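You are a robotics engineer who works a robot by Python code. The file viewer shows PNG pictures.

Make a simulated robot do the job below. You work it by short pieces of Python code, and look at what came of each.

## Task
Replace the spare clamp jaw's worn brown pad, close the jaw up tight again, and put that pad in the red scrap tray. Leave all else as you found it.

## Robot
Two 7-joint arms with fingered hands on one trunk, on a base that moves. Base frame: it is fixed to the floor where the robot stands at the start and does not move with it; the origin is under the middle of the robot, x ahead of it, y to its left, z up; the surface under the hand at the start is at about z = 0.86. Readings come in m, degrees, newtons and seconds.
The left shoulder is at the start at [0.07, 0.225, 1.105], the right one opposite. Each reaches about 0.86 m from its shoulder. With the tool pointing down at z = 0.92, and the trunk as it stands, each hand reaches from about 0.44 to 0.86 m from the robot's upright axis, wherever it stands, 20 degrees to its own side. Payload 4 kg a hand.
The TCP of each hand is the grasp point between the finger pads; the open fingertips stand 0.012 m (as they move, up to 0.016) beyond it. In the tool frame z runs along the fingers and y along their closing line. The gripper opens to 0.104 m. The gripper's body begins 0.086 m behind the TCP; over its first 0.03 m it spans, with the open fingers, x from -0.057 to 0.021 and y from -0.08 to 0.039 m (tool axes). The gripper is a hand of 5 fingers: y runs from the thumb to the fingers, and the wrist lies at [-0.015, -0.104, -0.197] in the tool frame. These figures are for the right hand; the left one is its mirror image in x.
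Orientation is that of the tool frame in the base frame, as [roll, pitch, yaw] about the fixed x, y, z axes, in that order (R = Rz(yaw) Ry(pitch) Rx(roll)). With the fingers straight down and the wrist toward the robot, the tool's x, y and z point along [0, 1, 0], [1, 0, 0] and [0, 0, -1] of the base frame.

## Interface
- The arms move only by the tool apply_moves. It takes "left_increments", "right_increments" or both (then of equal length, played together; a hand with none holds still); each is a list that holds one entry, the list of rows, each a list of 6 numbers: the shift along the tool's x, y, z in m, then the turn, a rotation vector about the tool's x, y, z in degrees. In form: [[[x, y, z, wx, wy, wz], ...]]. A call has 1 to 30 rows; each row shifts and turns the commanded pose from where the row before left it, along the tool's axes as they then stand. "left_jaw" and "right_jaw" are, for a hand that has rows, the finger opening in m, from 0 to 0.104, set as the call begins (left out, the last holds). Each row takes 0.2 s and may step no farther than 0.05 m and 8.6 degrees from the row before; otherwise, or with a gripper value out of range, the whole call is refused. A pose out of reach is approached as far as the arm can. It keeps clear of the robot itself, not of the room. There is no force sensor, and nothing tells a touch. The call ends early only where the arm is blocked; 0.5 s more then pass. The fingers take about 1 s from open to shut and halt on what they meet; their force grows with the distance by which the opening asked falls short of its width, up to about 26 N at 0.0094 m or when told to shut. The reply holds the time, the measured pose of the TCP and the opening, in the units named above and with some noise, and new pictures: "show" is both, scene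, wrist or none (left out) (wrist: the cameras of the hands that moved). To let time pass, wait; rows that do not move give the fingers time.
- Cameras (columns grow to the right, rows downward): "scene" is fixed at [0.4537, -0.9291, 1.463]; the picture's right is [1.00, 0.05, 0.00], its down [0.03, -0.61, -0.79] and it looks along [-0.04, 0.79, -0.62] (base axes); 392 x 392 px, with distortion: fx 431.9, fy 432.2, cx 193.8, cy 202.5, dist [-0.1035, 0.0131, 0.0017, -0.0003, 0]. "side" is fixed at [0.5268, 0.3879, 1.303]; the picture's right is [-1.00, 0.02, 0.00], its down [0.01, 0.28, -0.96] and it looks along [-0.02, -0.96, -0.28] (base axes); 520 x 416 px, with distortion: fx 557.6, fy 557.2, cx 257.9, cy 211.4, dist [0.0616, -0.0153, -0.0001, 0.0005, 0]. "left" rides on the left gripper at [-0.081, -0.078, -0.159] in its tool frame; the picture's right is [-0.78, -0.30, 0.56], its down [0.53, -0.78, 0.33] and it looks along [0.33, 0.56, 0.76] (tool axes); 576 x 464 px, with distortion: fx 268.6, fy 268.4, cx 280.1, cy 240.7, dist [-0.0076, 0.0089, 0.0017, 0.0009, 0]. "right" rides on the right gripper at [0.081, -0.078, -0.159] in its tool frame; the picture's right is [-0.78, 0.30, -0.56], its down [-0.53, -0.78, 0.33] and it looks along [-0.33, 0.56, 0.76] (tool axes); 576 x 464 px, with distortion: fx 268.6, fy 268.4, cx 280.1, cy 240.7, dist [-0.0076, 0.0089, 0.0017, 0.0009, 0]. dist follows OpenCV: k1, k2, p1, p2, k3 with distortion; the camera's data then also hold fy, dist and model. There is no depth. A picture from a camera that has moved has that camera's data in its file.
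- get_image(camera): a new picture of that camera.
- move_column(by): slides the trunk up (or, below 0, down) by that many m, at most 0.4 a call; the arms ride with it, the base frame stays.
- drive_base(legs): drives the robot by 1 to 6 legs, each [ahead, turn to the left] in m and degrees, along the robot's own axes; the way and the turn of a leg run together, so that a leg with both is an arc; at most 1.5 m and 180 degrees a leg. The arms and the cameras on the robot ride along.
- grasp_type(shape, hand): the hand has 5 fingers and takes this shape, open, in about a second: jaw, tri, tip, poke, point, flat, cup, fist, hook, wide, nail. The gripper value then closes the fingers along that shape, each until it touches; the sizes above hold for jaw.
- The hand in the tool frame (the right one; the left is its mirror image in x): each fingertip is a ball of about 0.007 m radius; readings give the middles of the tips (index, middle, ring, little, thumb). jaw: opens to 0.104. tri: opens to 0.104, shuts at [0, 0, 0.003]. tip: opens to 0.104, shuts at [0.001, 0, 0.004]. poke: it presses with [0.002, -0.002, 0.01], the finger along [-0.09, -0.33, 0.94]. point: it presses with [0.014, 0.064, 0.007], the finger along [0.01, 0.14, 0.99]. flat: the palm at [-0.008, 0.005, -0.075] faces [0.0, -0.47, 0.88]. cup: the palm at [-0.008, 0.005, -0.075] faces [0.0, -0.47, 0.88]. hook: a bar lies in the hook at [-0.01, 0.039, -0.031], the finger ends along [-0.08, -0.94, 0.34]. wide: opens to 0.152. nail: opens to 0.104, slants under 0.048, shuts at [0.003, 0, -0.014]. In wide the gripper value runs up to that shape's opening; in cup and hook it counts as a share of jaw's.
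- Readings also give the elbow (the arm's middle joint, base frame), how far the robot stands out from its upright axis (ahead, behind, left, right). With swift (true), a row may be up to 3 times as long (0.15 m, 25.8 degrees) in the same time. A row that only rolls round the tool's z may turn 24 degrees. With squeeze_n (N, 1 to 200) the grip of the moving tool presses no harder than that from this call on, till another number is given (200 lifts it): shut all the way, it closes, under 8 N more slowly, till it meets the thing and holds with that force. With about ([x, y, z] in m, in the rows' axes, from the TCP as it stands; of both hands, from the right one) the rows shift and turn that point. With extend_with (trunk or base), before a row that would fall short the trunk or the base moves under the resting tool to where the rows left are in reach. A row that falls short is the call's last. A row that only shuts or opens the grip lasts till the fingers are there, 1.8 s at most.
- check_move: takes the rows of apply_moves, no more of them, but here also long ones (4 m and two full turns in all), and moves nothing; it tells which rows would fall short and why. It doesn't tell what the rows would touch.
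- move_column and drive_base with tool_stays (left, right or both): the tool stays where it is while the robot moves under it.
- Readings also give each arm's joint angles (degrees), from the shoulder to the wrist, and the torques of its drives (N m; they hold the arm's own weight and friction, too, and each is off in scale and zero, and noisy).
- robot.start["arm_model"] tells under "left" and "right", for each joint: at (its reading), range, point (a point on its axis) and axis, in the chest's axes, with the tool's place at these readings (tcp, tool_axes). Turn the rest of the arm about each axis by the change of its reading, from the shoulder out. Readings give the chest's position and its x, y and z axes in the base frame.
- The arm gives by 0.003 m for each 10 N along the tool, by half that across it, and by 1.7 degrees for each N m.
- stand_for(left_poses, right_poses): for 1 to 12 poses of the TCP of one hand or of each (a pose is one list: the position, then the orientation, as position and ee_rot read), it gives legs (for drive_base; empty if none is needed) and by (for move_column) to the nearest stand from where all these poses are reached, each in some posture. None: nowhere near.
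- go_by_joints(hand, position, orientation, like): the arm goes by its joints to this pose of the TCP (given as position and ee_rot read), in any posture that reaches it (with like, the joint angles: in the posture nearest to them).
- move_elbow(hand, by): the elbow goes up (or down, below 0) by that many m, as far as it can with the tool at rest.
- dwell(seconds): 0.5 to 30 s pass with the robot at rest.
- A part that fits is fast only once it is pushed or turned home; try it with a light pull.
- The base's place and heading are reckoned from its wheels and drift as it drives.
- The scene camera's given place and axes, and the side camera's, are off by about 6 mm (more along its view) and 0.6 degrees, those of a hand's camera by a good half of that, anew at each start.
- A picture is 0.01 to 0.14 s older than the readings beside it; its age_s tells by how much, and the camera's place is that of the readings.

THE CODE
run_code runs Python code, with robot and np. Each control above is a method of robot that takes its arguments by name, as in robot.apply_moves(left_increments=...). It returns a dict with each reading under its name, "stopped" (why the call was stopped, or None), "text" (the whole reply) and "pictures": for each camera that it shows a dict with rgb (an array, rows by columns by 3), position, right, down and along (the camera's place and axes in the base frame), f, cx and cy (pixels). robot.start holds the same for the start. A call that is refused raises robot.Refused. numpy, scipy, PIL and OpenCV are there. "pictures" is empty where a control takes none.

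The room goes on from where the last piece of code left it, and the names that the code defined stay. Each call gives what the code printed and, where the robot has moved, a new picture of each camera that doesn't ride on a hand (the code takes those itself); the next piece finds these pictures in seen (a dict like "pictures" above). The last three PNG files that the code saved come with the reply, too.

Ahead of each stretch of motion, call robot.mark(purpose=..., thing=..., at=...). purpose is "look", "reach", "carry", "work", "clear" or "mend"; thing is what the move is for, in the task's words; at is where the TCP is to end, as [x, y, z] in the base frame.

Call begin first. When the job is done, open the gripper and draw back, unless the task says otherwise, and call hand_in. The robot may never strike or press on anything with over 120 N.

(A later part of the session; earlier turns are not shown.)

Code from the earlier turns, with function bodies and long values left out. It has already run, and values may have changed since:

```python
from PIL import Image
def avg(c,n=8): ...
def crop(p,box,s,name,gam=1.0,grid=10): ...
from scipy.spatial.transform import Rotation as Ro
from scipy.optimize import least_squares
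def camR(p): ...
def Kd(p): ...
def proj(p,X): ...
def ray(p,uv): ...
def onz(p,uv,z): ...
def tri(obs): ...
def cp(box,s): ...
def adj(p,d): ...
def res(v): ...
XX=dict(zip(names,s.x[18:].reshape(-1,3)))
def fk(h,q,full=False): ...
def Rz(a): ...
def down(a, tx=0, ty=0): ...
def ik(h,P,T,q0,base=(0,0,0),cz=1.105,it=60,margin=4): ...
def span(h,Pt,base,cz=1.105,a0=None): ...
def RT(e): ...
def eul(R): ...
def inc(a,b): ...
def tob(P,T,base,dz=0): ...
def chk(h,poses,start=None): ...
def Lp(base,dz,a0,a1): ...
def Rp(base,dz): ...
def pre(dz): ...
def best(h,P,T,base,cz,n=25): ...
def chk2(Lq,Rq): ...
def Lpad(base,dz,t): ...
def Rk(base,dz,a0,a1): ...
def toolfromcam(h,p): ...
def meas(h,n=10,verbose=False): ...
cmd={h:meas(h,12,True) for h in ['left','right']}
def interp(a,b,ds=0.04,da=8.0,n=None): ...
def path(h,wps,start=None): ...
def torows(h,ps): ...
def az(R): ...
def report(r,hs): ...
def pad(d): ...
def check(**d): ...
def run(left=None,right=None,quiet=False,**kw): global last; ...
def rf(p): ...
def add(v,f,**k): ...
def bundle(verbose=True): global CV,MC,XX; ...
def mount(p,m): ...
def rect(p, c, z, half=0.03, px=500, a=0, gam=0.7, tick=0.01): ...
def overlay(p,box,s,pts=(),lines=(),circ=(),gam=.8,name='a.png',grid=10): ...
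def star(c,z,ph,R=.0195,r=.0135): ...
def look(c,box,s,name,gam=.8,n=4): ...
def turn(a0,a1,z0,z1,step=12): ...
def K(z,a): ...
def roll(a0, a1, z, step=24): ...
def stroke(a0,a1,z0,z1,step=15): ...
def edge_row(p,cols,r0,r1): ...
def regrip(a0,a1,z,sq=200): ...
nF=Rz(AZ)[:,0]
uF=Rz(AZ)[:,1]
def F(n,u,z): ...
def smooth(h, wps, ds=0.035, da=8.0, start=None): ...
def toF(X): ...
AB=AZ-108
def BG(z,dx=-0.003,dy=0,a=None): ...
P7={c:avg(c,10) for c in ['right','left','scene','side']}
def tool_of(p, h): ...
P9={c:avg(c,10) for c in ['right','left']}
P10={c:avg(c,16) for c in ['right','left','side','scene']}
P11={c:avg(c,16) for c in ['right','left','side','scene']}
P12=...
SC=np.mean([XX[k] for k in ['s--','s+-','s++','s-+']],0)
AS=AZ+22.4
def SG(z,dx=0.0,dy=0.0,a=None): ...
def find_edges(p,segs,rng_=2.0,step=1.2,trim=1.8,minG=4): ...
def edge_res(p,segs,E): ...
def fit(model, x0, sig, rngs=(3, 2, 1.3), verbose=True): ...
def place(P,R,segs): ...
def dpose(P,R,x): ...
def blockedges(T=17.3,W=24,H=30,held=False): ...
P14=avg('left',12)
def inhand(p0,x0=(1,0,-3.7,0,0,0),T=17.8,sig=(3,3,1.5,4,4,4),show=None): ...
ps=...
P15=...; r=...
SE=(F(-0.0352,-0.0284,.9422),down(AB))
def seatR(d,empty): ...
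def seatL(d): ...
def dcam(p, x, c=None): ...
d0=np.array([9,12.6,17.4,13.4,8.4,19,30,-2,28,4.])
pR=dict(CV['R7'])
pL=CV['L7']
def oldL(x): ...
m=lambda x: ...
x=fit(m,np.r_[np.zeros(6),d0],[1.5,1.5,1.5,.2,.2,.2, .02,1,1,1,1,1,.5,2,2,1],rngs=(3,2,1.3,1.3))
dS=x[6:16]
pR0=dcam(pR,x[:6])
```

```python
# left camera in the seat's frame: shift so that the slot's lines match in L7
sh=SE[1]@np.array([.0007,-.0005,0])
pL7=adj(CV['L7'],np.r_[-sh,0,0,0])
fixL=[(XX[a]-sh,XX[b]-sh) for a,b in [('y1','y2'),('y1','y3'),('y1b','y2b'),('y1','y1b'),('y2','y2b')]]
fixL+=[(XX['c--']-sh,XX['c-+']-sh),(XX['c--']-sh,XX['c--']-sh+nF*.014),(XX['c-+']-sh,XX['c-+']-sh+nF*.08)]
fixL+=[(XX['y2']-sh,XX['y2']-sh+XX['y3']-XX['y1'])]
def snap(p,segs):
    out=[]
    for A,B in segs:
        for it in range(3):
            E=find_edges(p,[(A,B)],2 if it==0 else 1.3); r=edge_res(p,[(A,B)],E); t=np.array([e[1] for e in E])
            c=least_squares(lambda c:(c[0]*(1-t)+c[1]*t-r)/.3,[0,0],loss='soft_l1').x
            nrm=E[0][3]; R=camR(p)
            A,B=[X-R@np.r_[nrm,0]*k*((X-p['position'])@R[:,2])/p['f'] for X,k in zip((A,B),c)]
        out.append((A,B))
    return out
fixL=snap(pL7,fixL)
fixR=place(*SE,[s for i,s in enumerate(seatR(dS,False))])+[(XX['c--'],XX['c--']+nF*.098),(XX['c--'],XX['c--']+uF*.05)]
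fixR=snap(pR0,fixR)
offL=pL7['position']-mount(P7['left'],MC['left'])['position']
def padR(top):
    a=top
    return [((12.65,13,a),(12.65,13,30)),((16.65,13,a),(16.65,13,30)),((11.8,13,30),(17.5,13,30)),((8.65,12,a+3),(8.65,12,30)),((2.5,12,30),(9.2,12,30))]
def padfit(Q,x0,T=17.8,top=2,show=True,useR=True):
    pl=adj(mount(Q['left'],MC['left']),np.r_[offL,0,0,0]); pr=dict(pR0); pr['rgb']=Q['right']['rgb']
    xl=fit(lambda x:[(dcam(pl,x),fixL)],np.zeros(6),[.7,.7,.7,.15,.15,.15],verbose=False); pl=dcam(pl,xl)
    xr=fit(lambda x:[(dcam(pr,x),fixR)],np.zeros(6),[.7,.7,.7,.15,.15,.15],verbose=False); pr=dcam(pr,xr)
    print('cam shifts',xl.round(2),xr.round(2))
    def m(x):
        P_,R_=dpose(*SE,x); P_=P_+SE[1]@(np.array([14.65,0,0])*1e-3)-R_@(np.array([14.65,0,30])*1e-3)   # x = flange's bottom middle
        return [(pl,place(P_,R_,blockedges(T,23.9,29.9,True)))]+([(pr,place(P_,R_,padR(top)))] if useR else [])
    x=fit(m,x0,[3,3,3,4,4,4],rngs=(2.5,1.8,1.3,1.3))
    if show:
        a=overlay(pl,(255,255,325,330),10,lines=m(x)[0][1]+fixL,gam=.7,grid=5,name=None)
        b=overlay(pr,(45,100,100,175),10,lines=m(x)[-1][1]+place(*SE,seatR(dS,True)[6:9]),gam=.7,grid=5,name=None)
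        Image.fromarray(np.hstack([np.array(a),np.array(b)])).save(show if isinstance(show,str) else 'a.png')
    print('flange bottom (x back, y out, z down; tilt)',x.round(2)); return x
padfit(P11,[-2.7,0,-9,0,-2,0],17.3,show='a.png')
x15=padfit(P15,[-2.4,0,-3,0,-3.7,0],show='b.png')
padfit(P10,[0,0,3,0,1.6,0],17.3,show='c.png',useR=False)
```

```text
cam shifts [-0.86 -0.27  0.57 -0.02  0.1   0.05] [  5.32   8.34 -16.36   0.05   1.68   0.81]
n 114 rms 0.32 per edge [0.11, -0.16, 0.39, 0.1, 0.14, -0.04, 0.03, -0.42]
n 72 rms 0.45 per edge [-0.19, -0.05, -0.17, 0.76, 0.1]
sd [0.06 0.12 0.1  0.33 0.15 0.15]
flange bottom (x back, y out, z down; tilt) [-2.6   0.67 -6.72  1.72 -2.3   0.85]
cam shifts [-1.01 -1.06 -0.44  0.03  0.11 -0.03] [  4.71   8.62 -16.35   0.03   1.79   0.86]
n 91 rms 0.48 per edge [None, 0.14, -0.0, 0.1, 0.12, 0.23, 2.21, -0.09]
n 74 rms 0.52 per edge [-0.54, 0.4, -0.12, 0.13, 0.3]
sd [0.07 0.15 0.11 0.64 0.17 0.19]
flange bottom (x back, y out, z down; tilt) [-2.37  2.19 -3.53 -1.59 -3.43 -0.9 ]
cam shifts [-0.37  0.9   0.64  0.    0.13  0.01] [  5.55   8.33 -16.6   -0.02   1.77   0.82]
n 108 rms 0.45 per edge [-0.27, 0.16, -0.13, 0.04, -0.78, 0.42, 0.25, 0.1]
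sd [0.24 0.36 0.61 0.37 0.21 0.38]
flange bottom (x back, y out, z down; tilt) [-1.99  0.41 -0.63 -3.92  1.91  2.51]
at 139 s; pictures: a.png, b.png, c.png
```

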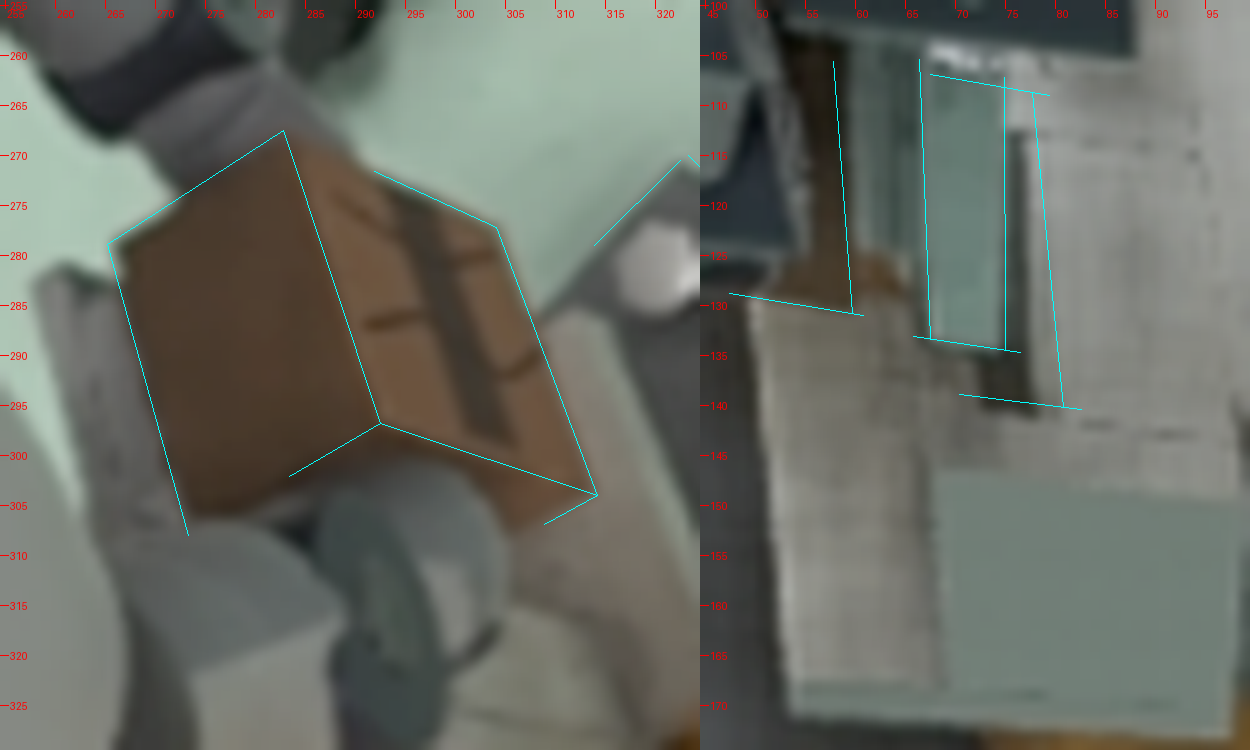

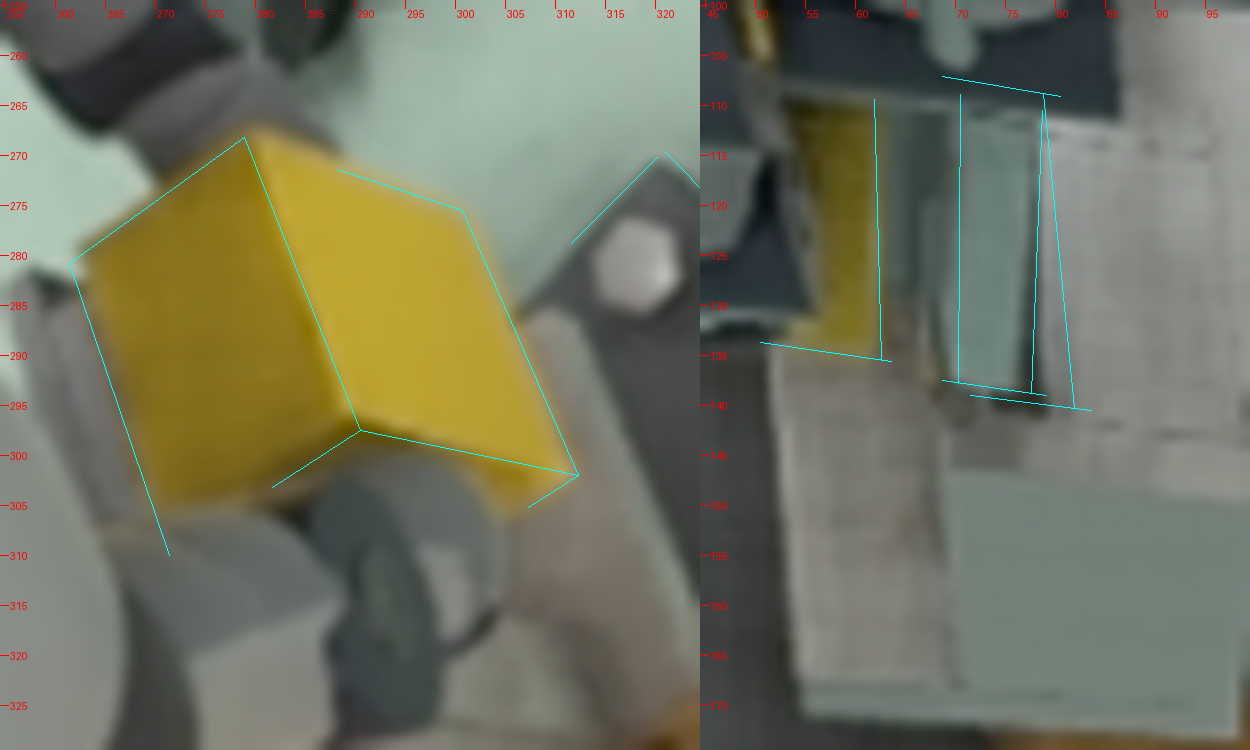

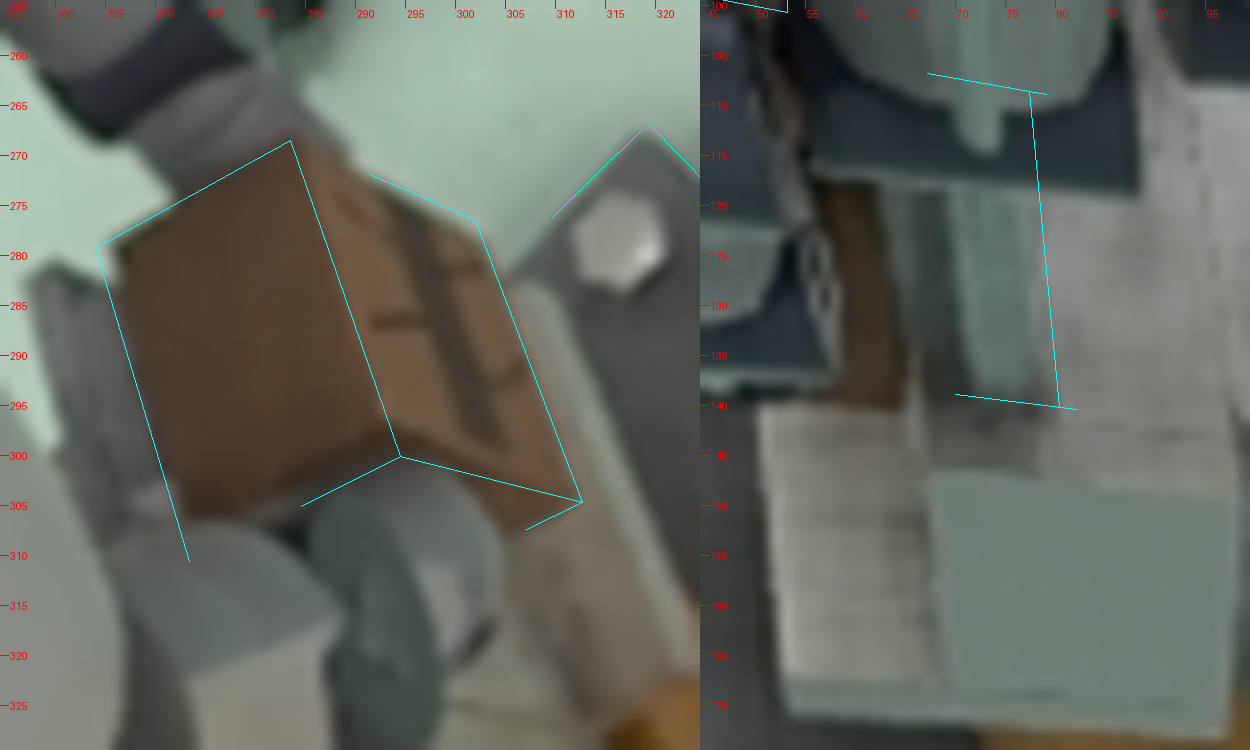

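```python
def rob(r): return np.sign(r)*np.sqrt(np.log1p(r*r))
def fit(model,x0,sig,rngs=(3,2,1.3),verbose=True,xi=None):
    x0=np.array(x0,float); x=np.array(x0 if xi is None else xi,float); sig=np.array(sig,float)
    for j,rg in enumerate(rngs):
        Es=[find_edges(p,sg,rg) for p,sg in model(x)]; sc_=1.0 if j==0 else .35
        f=lambda v:np.r_[rob(np.concatenate([edge_res(p,sg,E) for (p,sg),E in zip(model(v),Es)])/sc_)*.6,(v-x0)/sig]
        s=least_squares(f,x,x_scale=sig); x=s.x
    if verbose:
        for (p,sg),E in zip(model(x),Es):
            r=edge_res(p,sg,E); print('n',len(r),'rms %.2f'%np.sqrt((r**2).mean()) if len(r) else '', 'per edge',[round(float(np.median(r[[e[0]==k for e in E]])),2) if any(e[0]==k for e in E) else None for k in range(len(sg))])
    return x
fixR=snap(pR0,place(*SE,seatR(dS,False))+place(*SE,[((28,19,0),(28,19,34))]))
def padfit(Q,x0,T=17.8,top=2,show=True,useR=True):
    pl=adj(mount(Q['left'],MC['left']),np.r_[offL,0,0,0]); pr=dict(pR0); pr['rgb']=Q['right']['rgb']
    xl=fit(lambda x:[(dcam(pl,x),fixL)],np.zeros(6),[.7,.7,.7,.15,.15,.15],verbose=False); pl=dcam(pl,xl)
    xr=fit(lambda x:[(dcam(pr,x),fixR)],np.zeros(6),[.7,.7,.7,.05,.05,.05],verbose=False); pr=dcam(pr,xr)
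    print('cam shifts',xl.round(2),xr.round(2))
    def m(x,R=useR):
        P_,R_=dpose(*SE,x); P_=P_+SE[1]@(np.array([14.65,0,0])*1e-3)-R_@(np.array([14.65,0,30])*1e-3)
        return [(pl,place(P_,R_,blockedges(T,23.9,29.9,True)))]+([(pr,place(P_,R_,padR(top)))] if R else [])
    x=fit(lambda x:m(x,False),x0,[3,3,1,3,3,3],rngs=(3,2,1.3),verbose=False); print('left only',x.round(2))
    if useR: x=fit(m,x0,[3,3,3,4,4,4],rngs=(2,1.5,1.3),xi=x)
    if show:
        a=overlay(pl,(255,255,325,330),10,lines=m(x)[0][1]+fixL,gam=.7,grid=5,name=None)
        b=overlay(pr,(45,100,100,175),10,lines=m(x,True)[-1][1]+place(*SE,seatR(dS,True)[6:9])+fixR,gam=.7,grid=5,name=None)
        Image.fromarray(np.hstack([np.array(a),np.array(b)])).save(show if isinstance(show,str) else 'a.png')
    print('flange bottom (x back, y out, z down; tilt)',x.round(2)); return x
padfit(P11,[-2.7,0,-9,1,-2,1],17.3,show='a.png')
x15=padfit(P15,[-2.4,0.5,-3,1,-3.7,0],show='b.png')
padfit(P10,[0,0,3,2,1.6,0.5],17.3,show='c.png',useR=False)
```

```text
cam shifts [-0.86 -0.31  0.44 -0.    0.09  0.06] [ 0.09 -0.12 -0.43  0.   -0.01 -0.  ]
left only [-3.41 -0.24 -8.69  1.62 -1.98  0.81]
n 115 rms 0.31 per edge [0.22, -0.05, 0.28, 0.09, 0.09, 0.01, -0.13, -0.56]
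n 68 rms 0.36 per edge [-0.72, 0.22, -0.21, 0.02, 0.18]
flange bottom (x back, y out, z down; tilt) [-3.04  0.13 -7.91  1.55 -1.98  0.73]
cam shifts [-1.03 -1.03 -0.3   0.02  0.09 -0.02] [-0.55  0.19 -0.48  0.01 -0.   -0.  ]
left only [-2.33  2.13 -3.06  1.29 -3.8  -0.34]
n 114 rms 0.24 per edge [0.12, 0.1, -0.23, -0.08, -0.1, 0.07, -0.06, -0.55]
n 59 rms 0.48 per edge [-0.53, 0.4, -0.12, 0.09, 0.13]
flange bottom (x back, y out, z down; tilt) [-3.    1.3  -4.54  1.43 -3.67 -0.4 ]
cam shifts [-0.36  0.85  0.47  0.03  0.11  0.02] [ 0.23 -0.32 -0.41  0.   -0.   -0.  ]
left only [-0.57 -0.01  3.24  2.41  1.35  0.31]
flange bottom (x back, y out, z down; tilt) [-0.57 -0.01  3.24  2.41  1.35  0.31]
at 139 s; pictures: a.png, b.png, c.png
```

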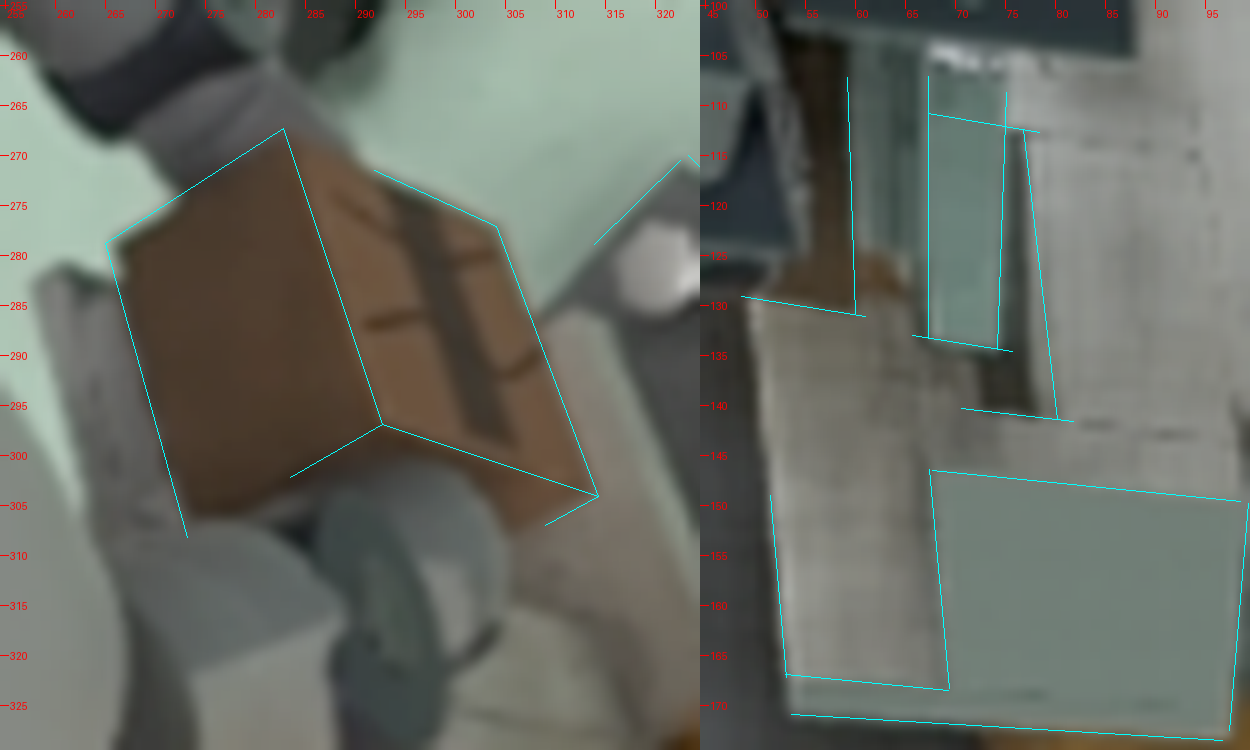

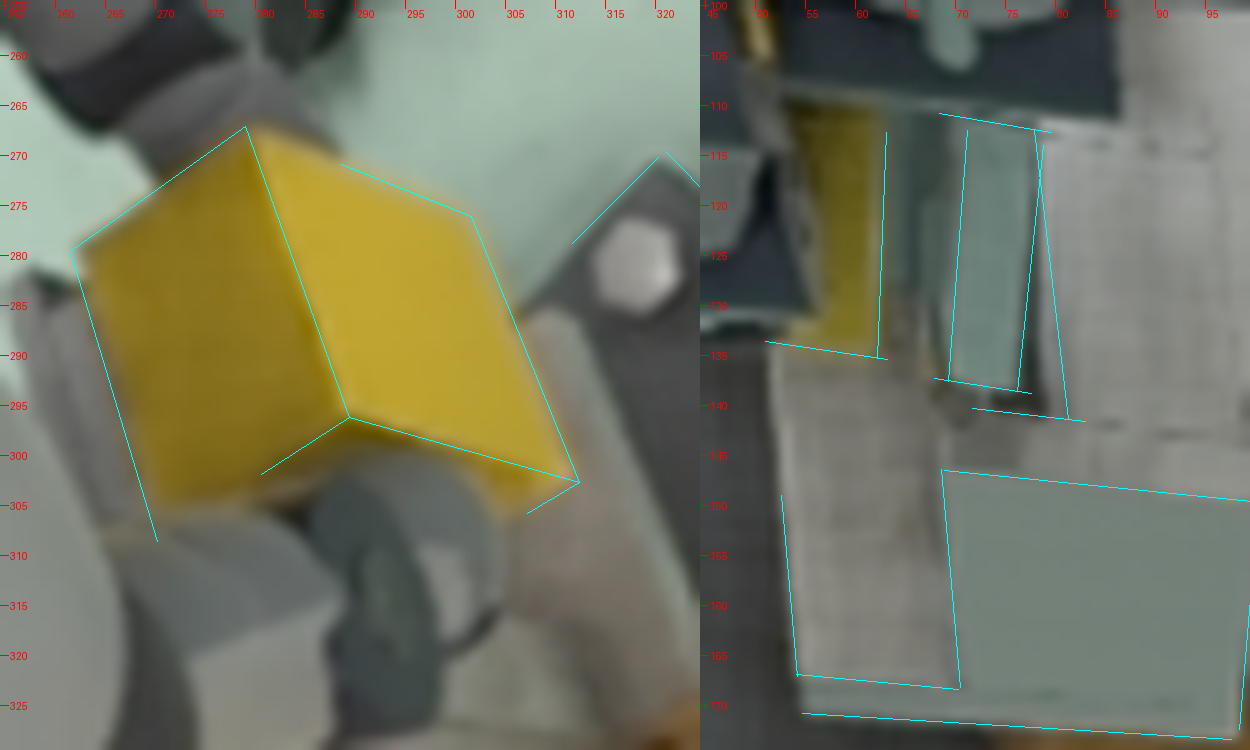

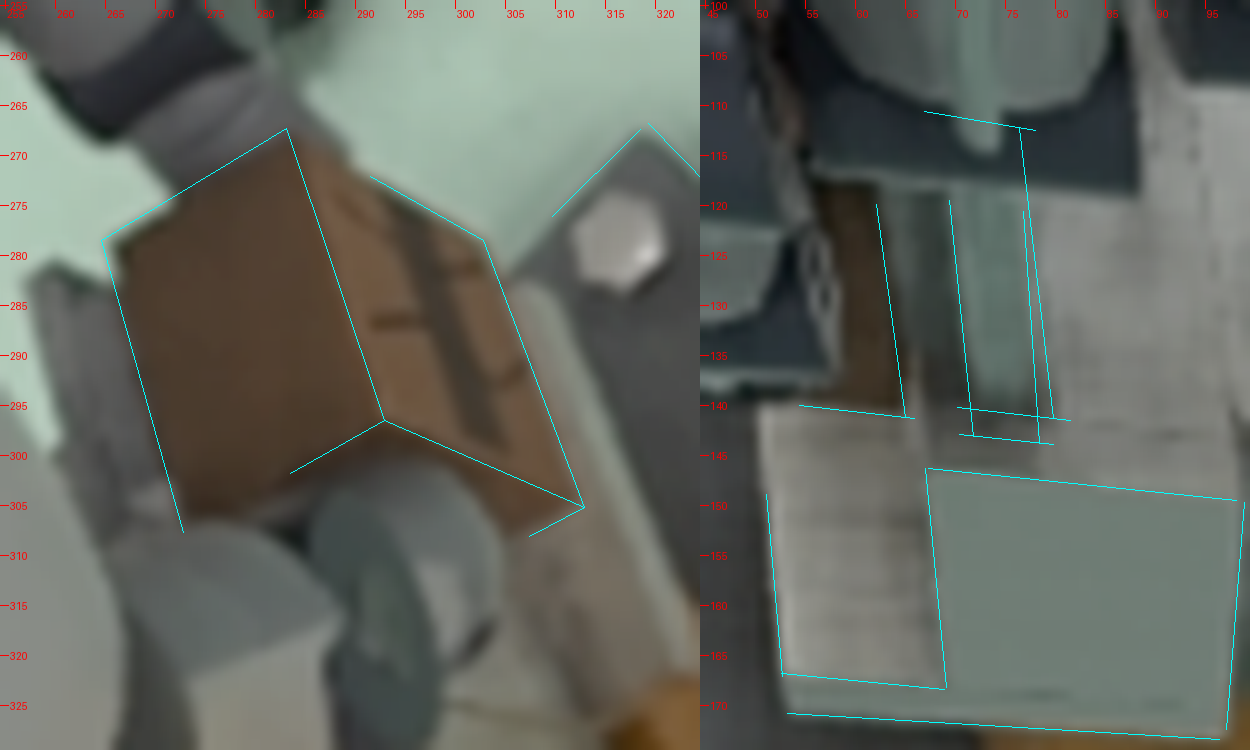

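```python
def corr(x,tgt):
    piv=SE[0]+SE[1]@(np.array([14.65,0,0])+x[:3])*1e-3
    dR=SE[1]@Ro.from_rotvec(np.radians(np.array(tgt[3:])-x[3:])).as_matrix()@SE[1].T
    return (dR@(cmd['left'][0]-piv)+piv+SE[1]@(np.array(tgt[:3])-x[:3])*1e-3,dR@cmd['left'][1])
robot.mark(purpose='work',thing='slide the new yellow pad into the slot',at=list(BG(.9395)[0]))
r=run(left=interp(cmd['left'],corr(x15,[-.3,0,-1.8,x15[3],-.2,.4]),n=3))
P16={c:avg(c,16) for c in ['right','left']}
x16=padfit(P16,[-.3,0,-1.8,1.4,-.2,.4],top=4,show='a.png')
crop(P16['right'],(45,105,100,160),18,'b.png',.7,5)
```

```text
left t 139.9 pos [ 0.4636 -0.526   0.9697] az -124.4 err mm [-1.6 -2.7 -0.8] deg [-0.  -0.3 -0.1] w 0.0196 
   q [75.2, 4.4, -76.0, 66.2, 98.6, -69.9, -54.9] tau [19.04, -0.7, 6.16, 1.25, 0.48, 0.6, -0.02] elbow [0.4262, -0.149, 1.1427]
cam shifts [ 0.39 -0.16 -0.51 -0.06  0.02  0.03] [-0.45  0.22 -0.46  0.01 -0.   -0.  ]
left only [-0.6   1.95 -1.07  0.92 -0.19  0.17]
n 118 rms 0.32 per edge [0.19, 0.17, -0.26, -0.14, -0.28, 0.17, -0.18, -0.59]
n 60 rms 0.34 per edge [-0.24, -0.02, 0.07, 0.04, -0.24]
flange bottom (x back, y out, z down; tilt) [-1.08  1.88 -1.9   0.56 -0.13  0.83]
at 140 s; pictures: scene, side, a.png, b.png
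```

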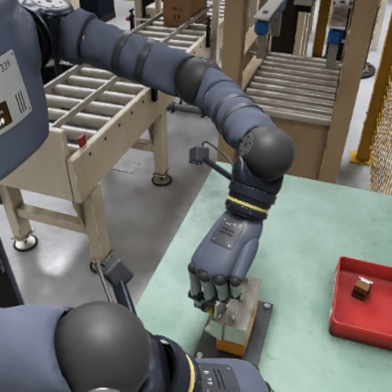

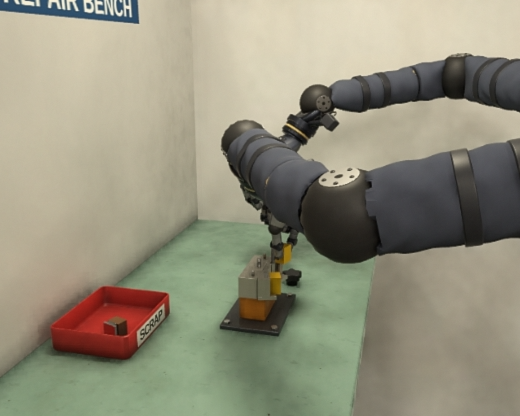

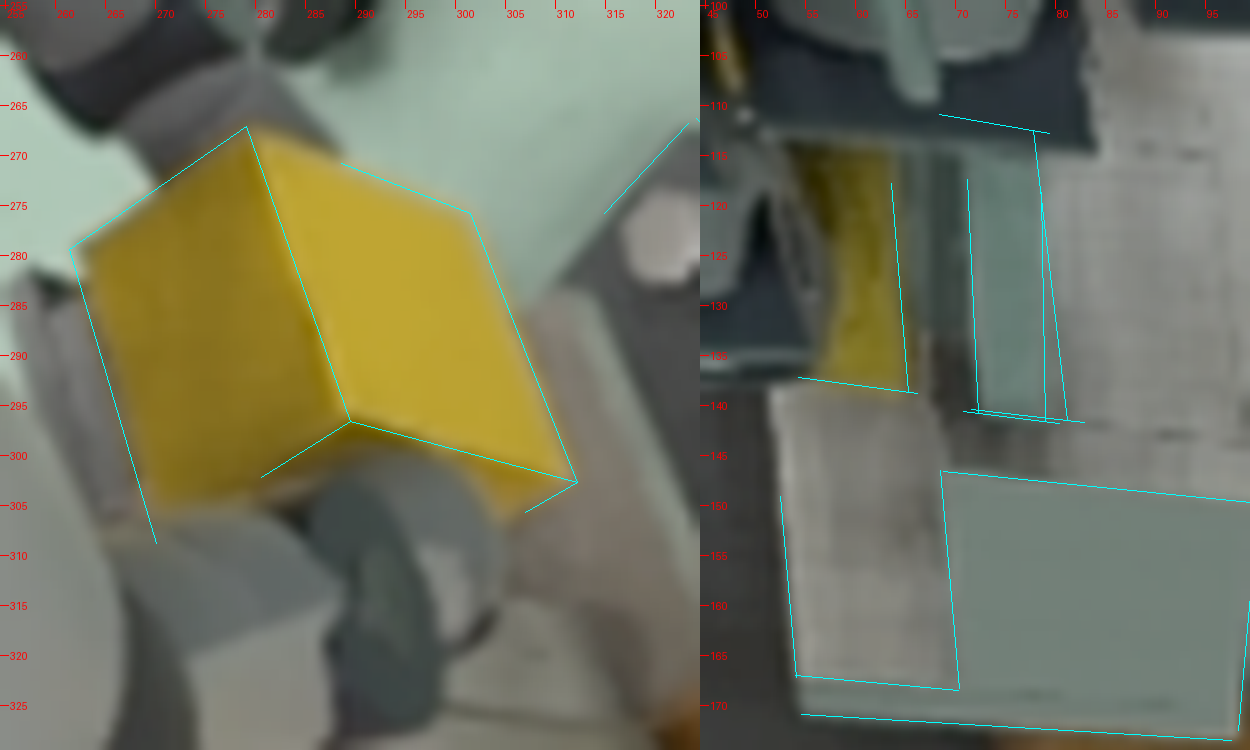

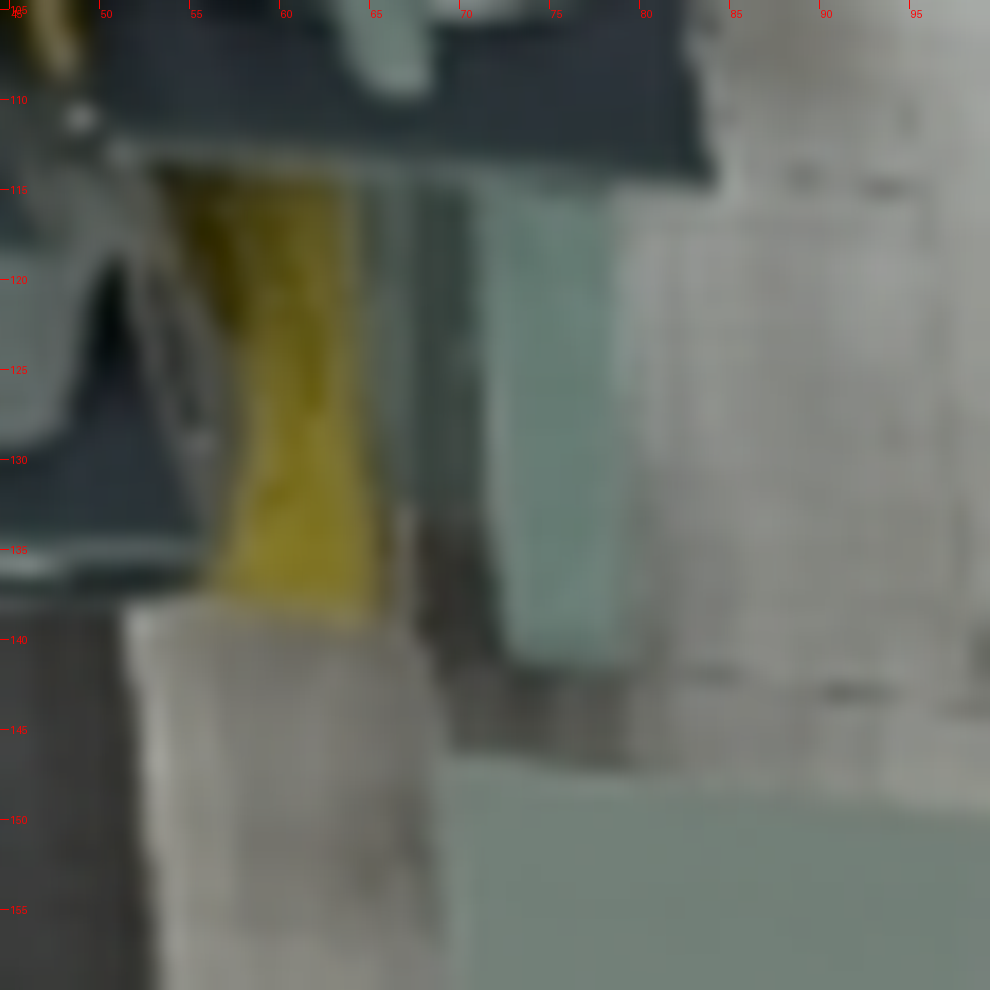

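```python
r=run(left=interp(cmd['left'],corr(x16,[-.25,0,-1.3,*x16[3:]]),n=2))
P17={c:avg(c,16) for c in ['right','left']}
x17=padfit(P17,[-.3,0,-1.3,1,-.2,.6],top=4,show='a.png')
crop(P17['right'],(45,105,100,160),18,'b.png',.7,5)
```

```text
left t 140.6 pos [ 0.4662 -0.5243  0.9705] az -124.4 err mm [-0.7 -2.1  0.6] deg [-0.  -0.3 -0.1] w 0.0196 
   q [75.2, 4.5, -75.8, 65.7, 98.8, -70.1, -55.4] tau [18.54, -1.43, 5.72, 1.01, 0.58, 0.54, -0.1] elbow [0.4246, -0.1471, 1.1427]
cam shifts [-0.21 -0.85  0.22  0.01  0.03  0.02] [-0.48  0.29 -0.47  0.01 -0.   -0.  ]
left only [ 1.38 -1.07 -0.81  0.88 -0.35  0.27]
n 118 rms 0.32 per edge [0.18, 0.25, -0.42, -0.0, -0.12, 0.11, -0.15, -0.44]
n 61 rms 0.39 per edge [-0.32, -0.11, 0.01, 0.24, -0.16]
flange bottom (x back, y out, z down; tilt) [ 0.86 -1.57 -2.09  0.71  0.12  0.38]
at 141 s; pictures: scene, side, a.png, b.png
```

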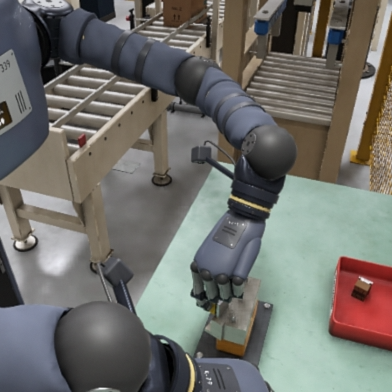

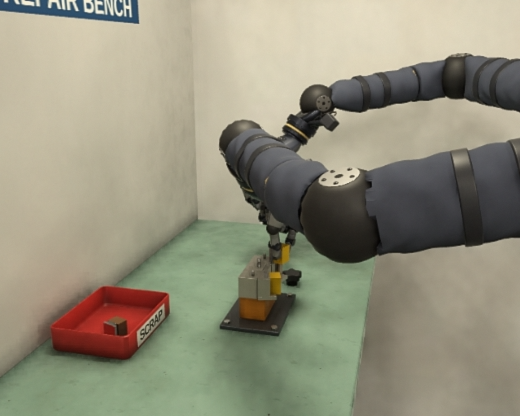

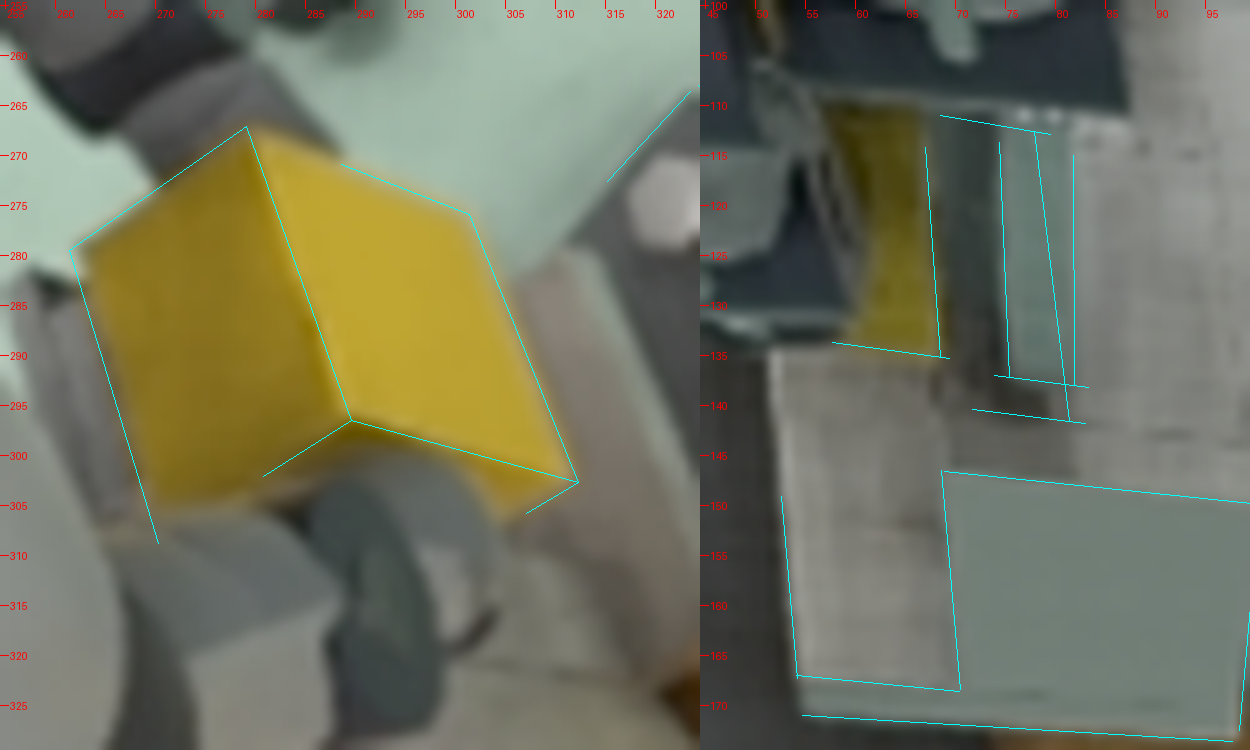

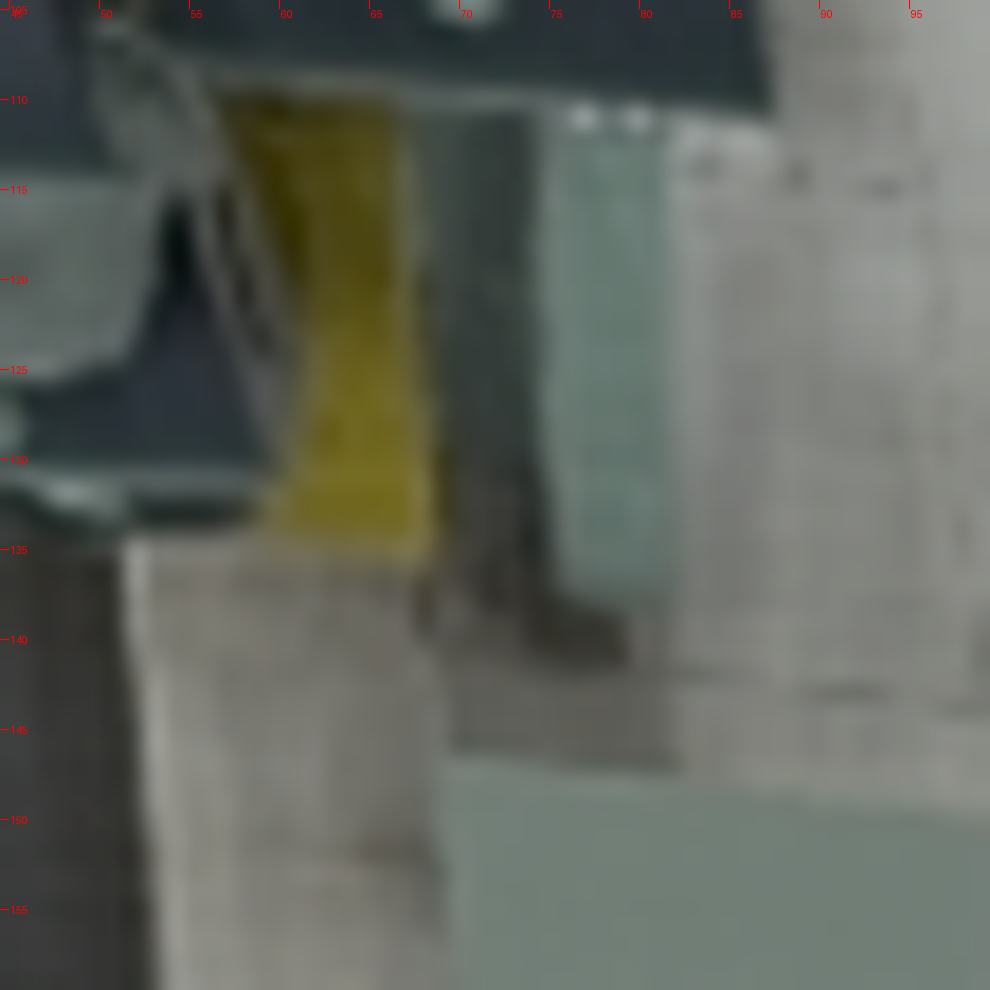

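```python
def shiftL(d,rot=(0,0,0)): return (cmd['left'][0]+SE[1]@np.array(d)*1e-3,cmd['left'][1])
r=run(left=interp(cmd['left'],shiftL([-.75,1.15,.6]),n=3)+[shiftL([-.75,1.15,.6])])
P18={c:avg(c,16) for c in ['right','left']}
x18=padfit(P18,[0,-.3,-1.3,1,-.2,.6],top=4,show='a.png')
crop(P18['right'],(45,105,100,160),18,'b.png',.7,5)
```

```text
left t 141.5 pos [ 0.4655 -0.5244  0.9692] az -124.4 err mm [-0.1 -1.7 -0.1] deg [-0.  -0.3 -0.1] w 0.0196 
   q [75.2, 4.6, -75.9, 66.2, 98.6, -70.0, -55.0] tau [18.74, -2.37, 6.78, 0.93, 0.59, 0.6, -0.04] elbow [0.4241, -0.1473, 1.1459]
cam shifts [-0.8  -0.85 -0.28 -0.03  0.06 -0.02] [-0.55  0.19 -0.37  0.   -0.   -0.  ]
left only [-0.12 -0.23 -0.97  0.81 -0.34  0.32]
n 117 rms 0.30 per edge [0.15, 0.12, -0.28, -0.08, -0.22, 0.14, -0.04, -0.43]
n 56 rms 0.18 per edge [-0.13, 0.02, -0.28, -0.02, 0.13]
flange bottom (x back, y out, z down; tilt) [-0.72 -0.65 -2.14  0.68 -0.2   0.68]
at 142 s; pictures: scene, side, a.png, b.png
```

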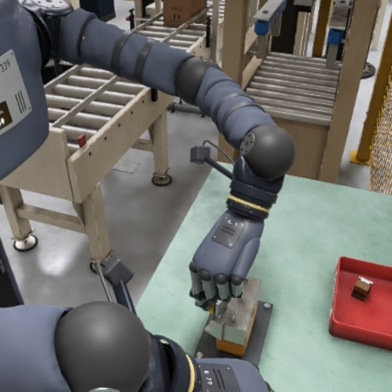

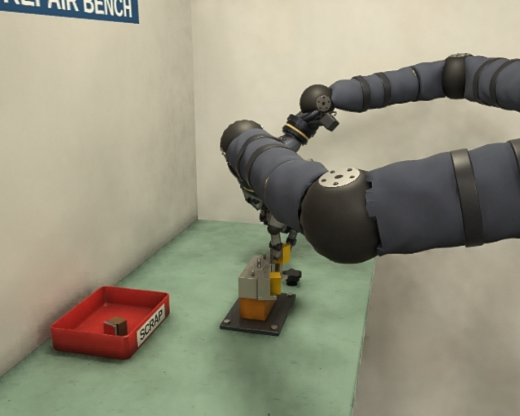

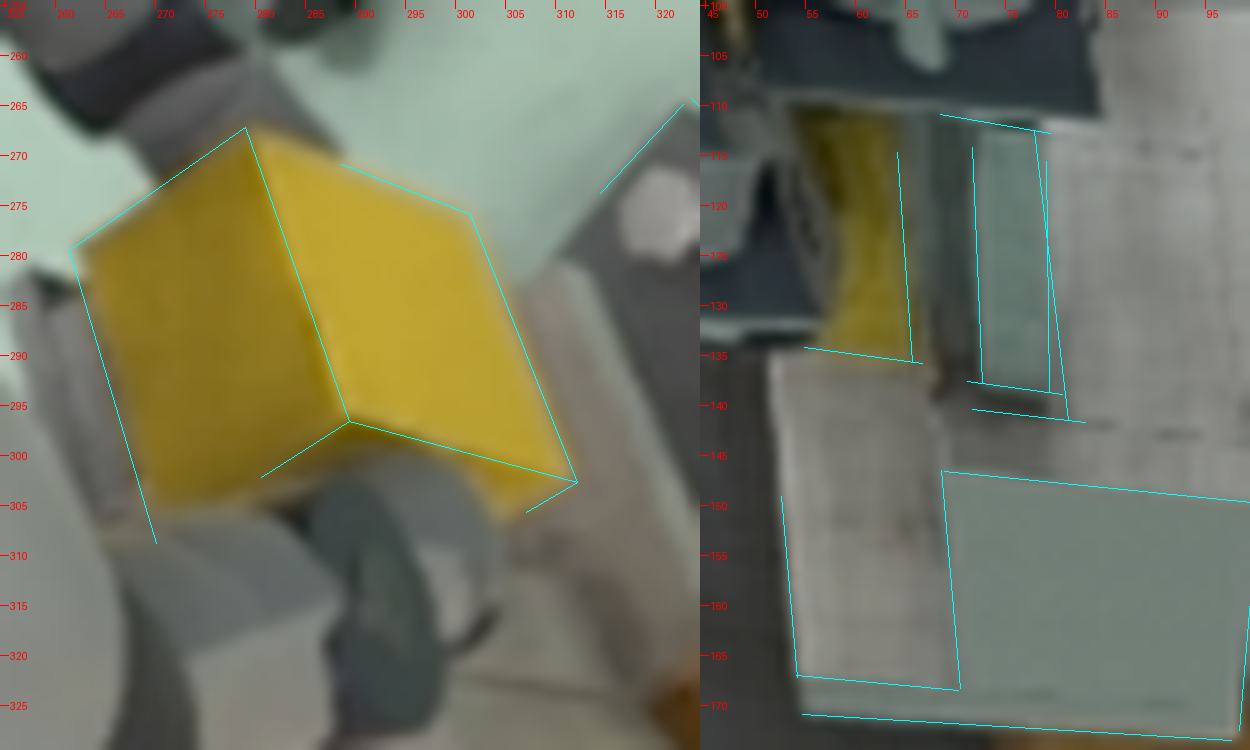

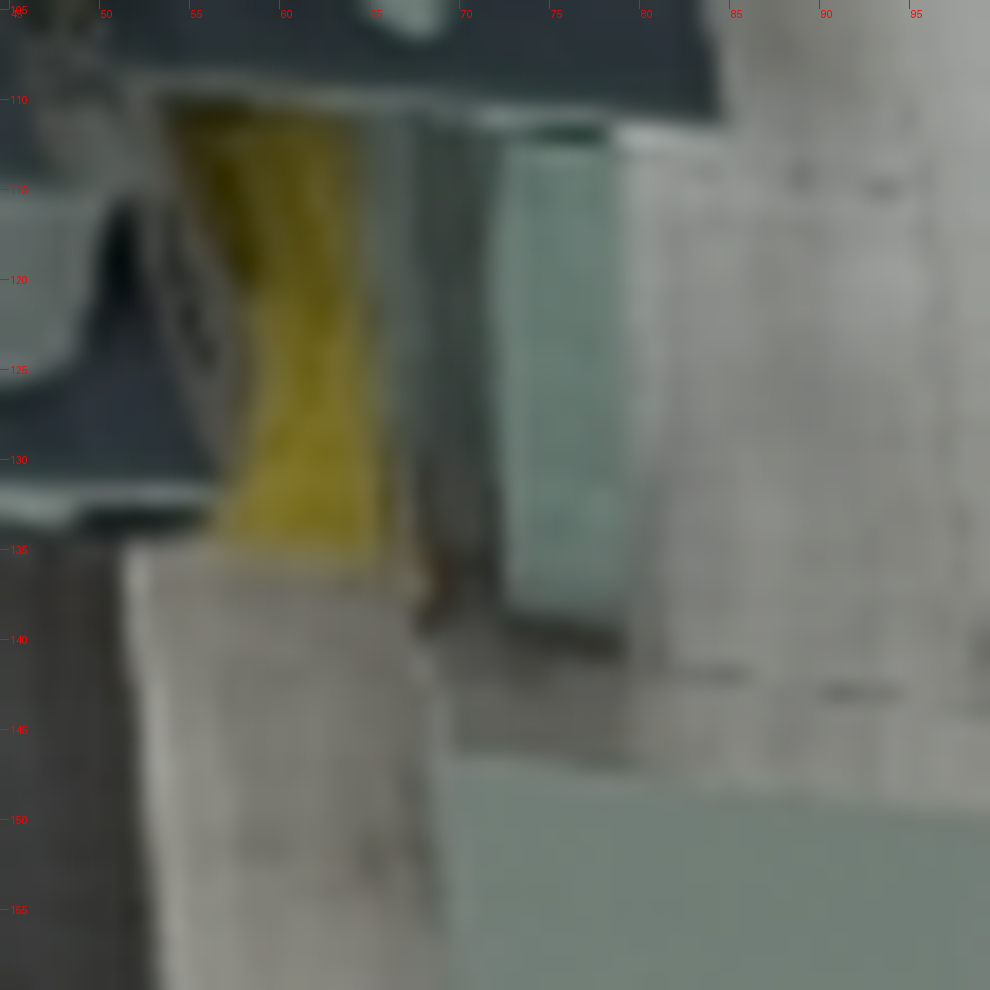

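```python
a=shiftL([.35,.5,1.0]); b_=shiftL([.35,.5,4.0])
r=run(left=[a]+interp(a,b_,n=4))
P19={c:avg(c,16) for c in ['right','left']}
x19=padfit(P19,[0,0,1,1,-.2,.6],top=4,show='a.png')
crop(P19['right'],(45,105,100,160),18,'b.png',.7,5); print(inhand(P19['left'],x0=(1.8,1.3,-3,1,-3.7,-.5)))
```

```text
left t 142.6 pos [ 0.4643 -0.5238  0.9648] az -124.4 err mm [-1.3 -0.4 -0.5] deg [-0.  -0.3 -0.1] w 0.0196 
   q [74.8, 4.5, -76.0, 66.1, 98.4, -69.8, -55.2] tau [18.2, -1.69, 5.61, 1.42, 0.48, 0.57, -0.06] elbow [0.4208, -0.1485, 1.1438]
cam shifts [-1.4  -0.23 -0.54 -0.01  0.04  0.04] [-0.52  0.29 -0.43  0.   -0.   -0.  ]
left only [-0.03  0.28  2.6   1.15  0.63  0.5 ]
n 116 rms 0.30 per edge [0.09, 0.24, -0.42, -0.06, -0.11, 0.12, -0.03, -0.69]
n 48 rms 0.46 per edge [-0.08, -0.47, -0.16, -0.03, -0.01]
flange bottom (x back, y out, z down; tilt) [-0.46 -0.16  1.72  1.2   0.8   0.59]
n 114 rms 0.21 per edge [-0.12, 0.03, -0.13, 0.05, -0.09, -0.03, 0.18, -0.51]
[ 2.1271  1.7829 -2.1796  1.0148 -2.9571  0.1776]
at 143 s; pictures: scene, side, a.png, b.png
```

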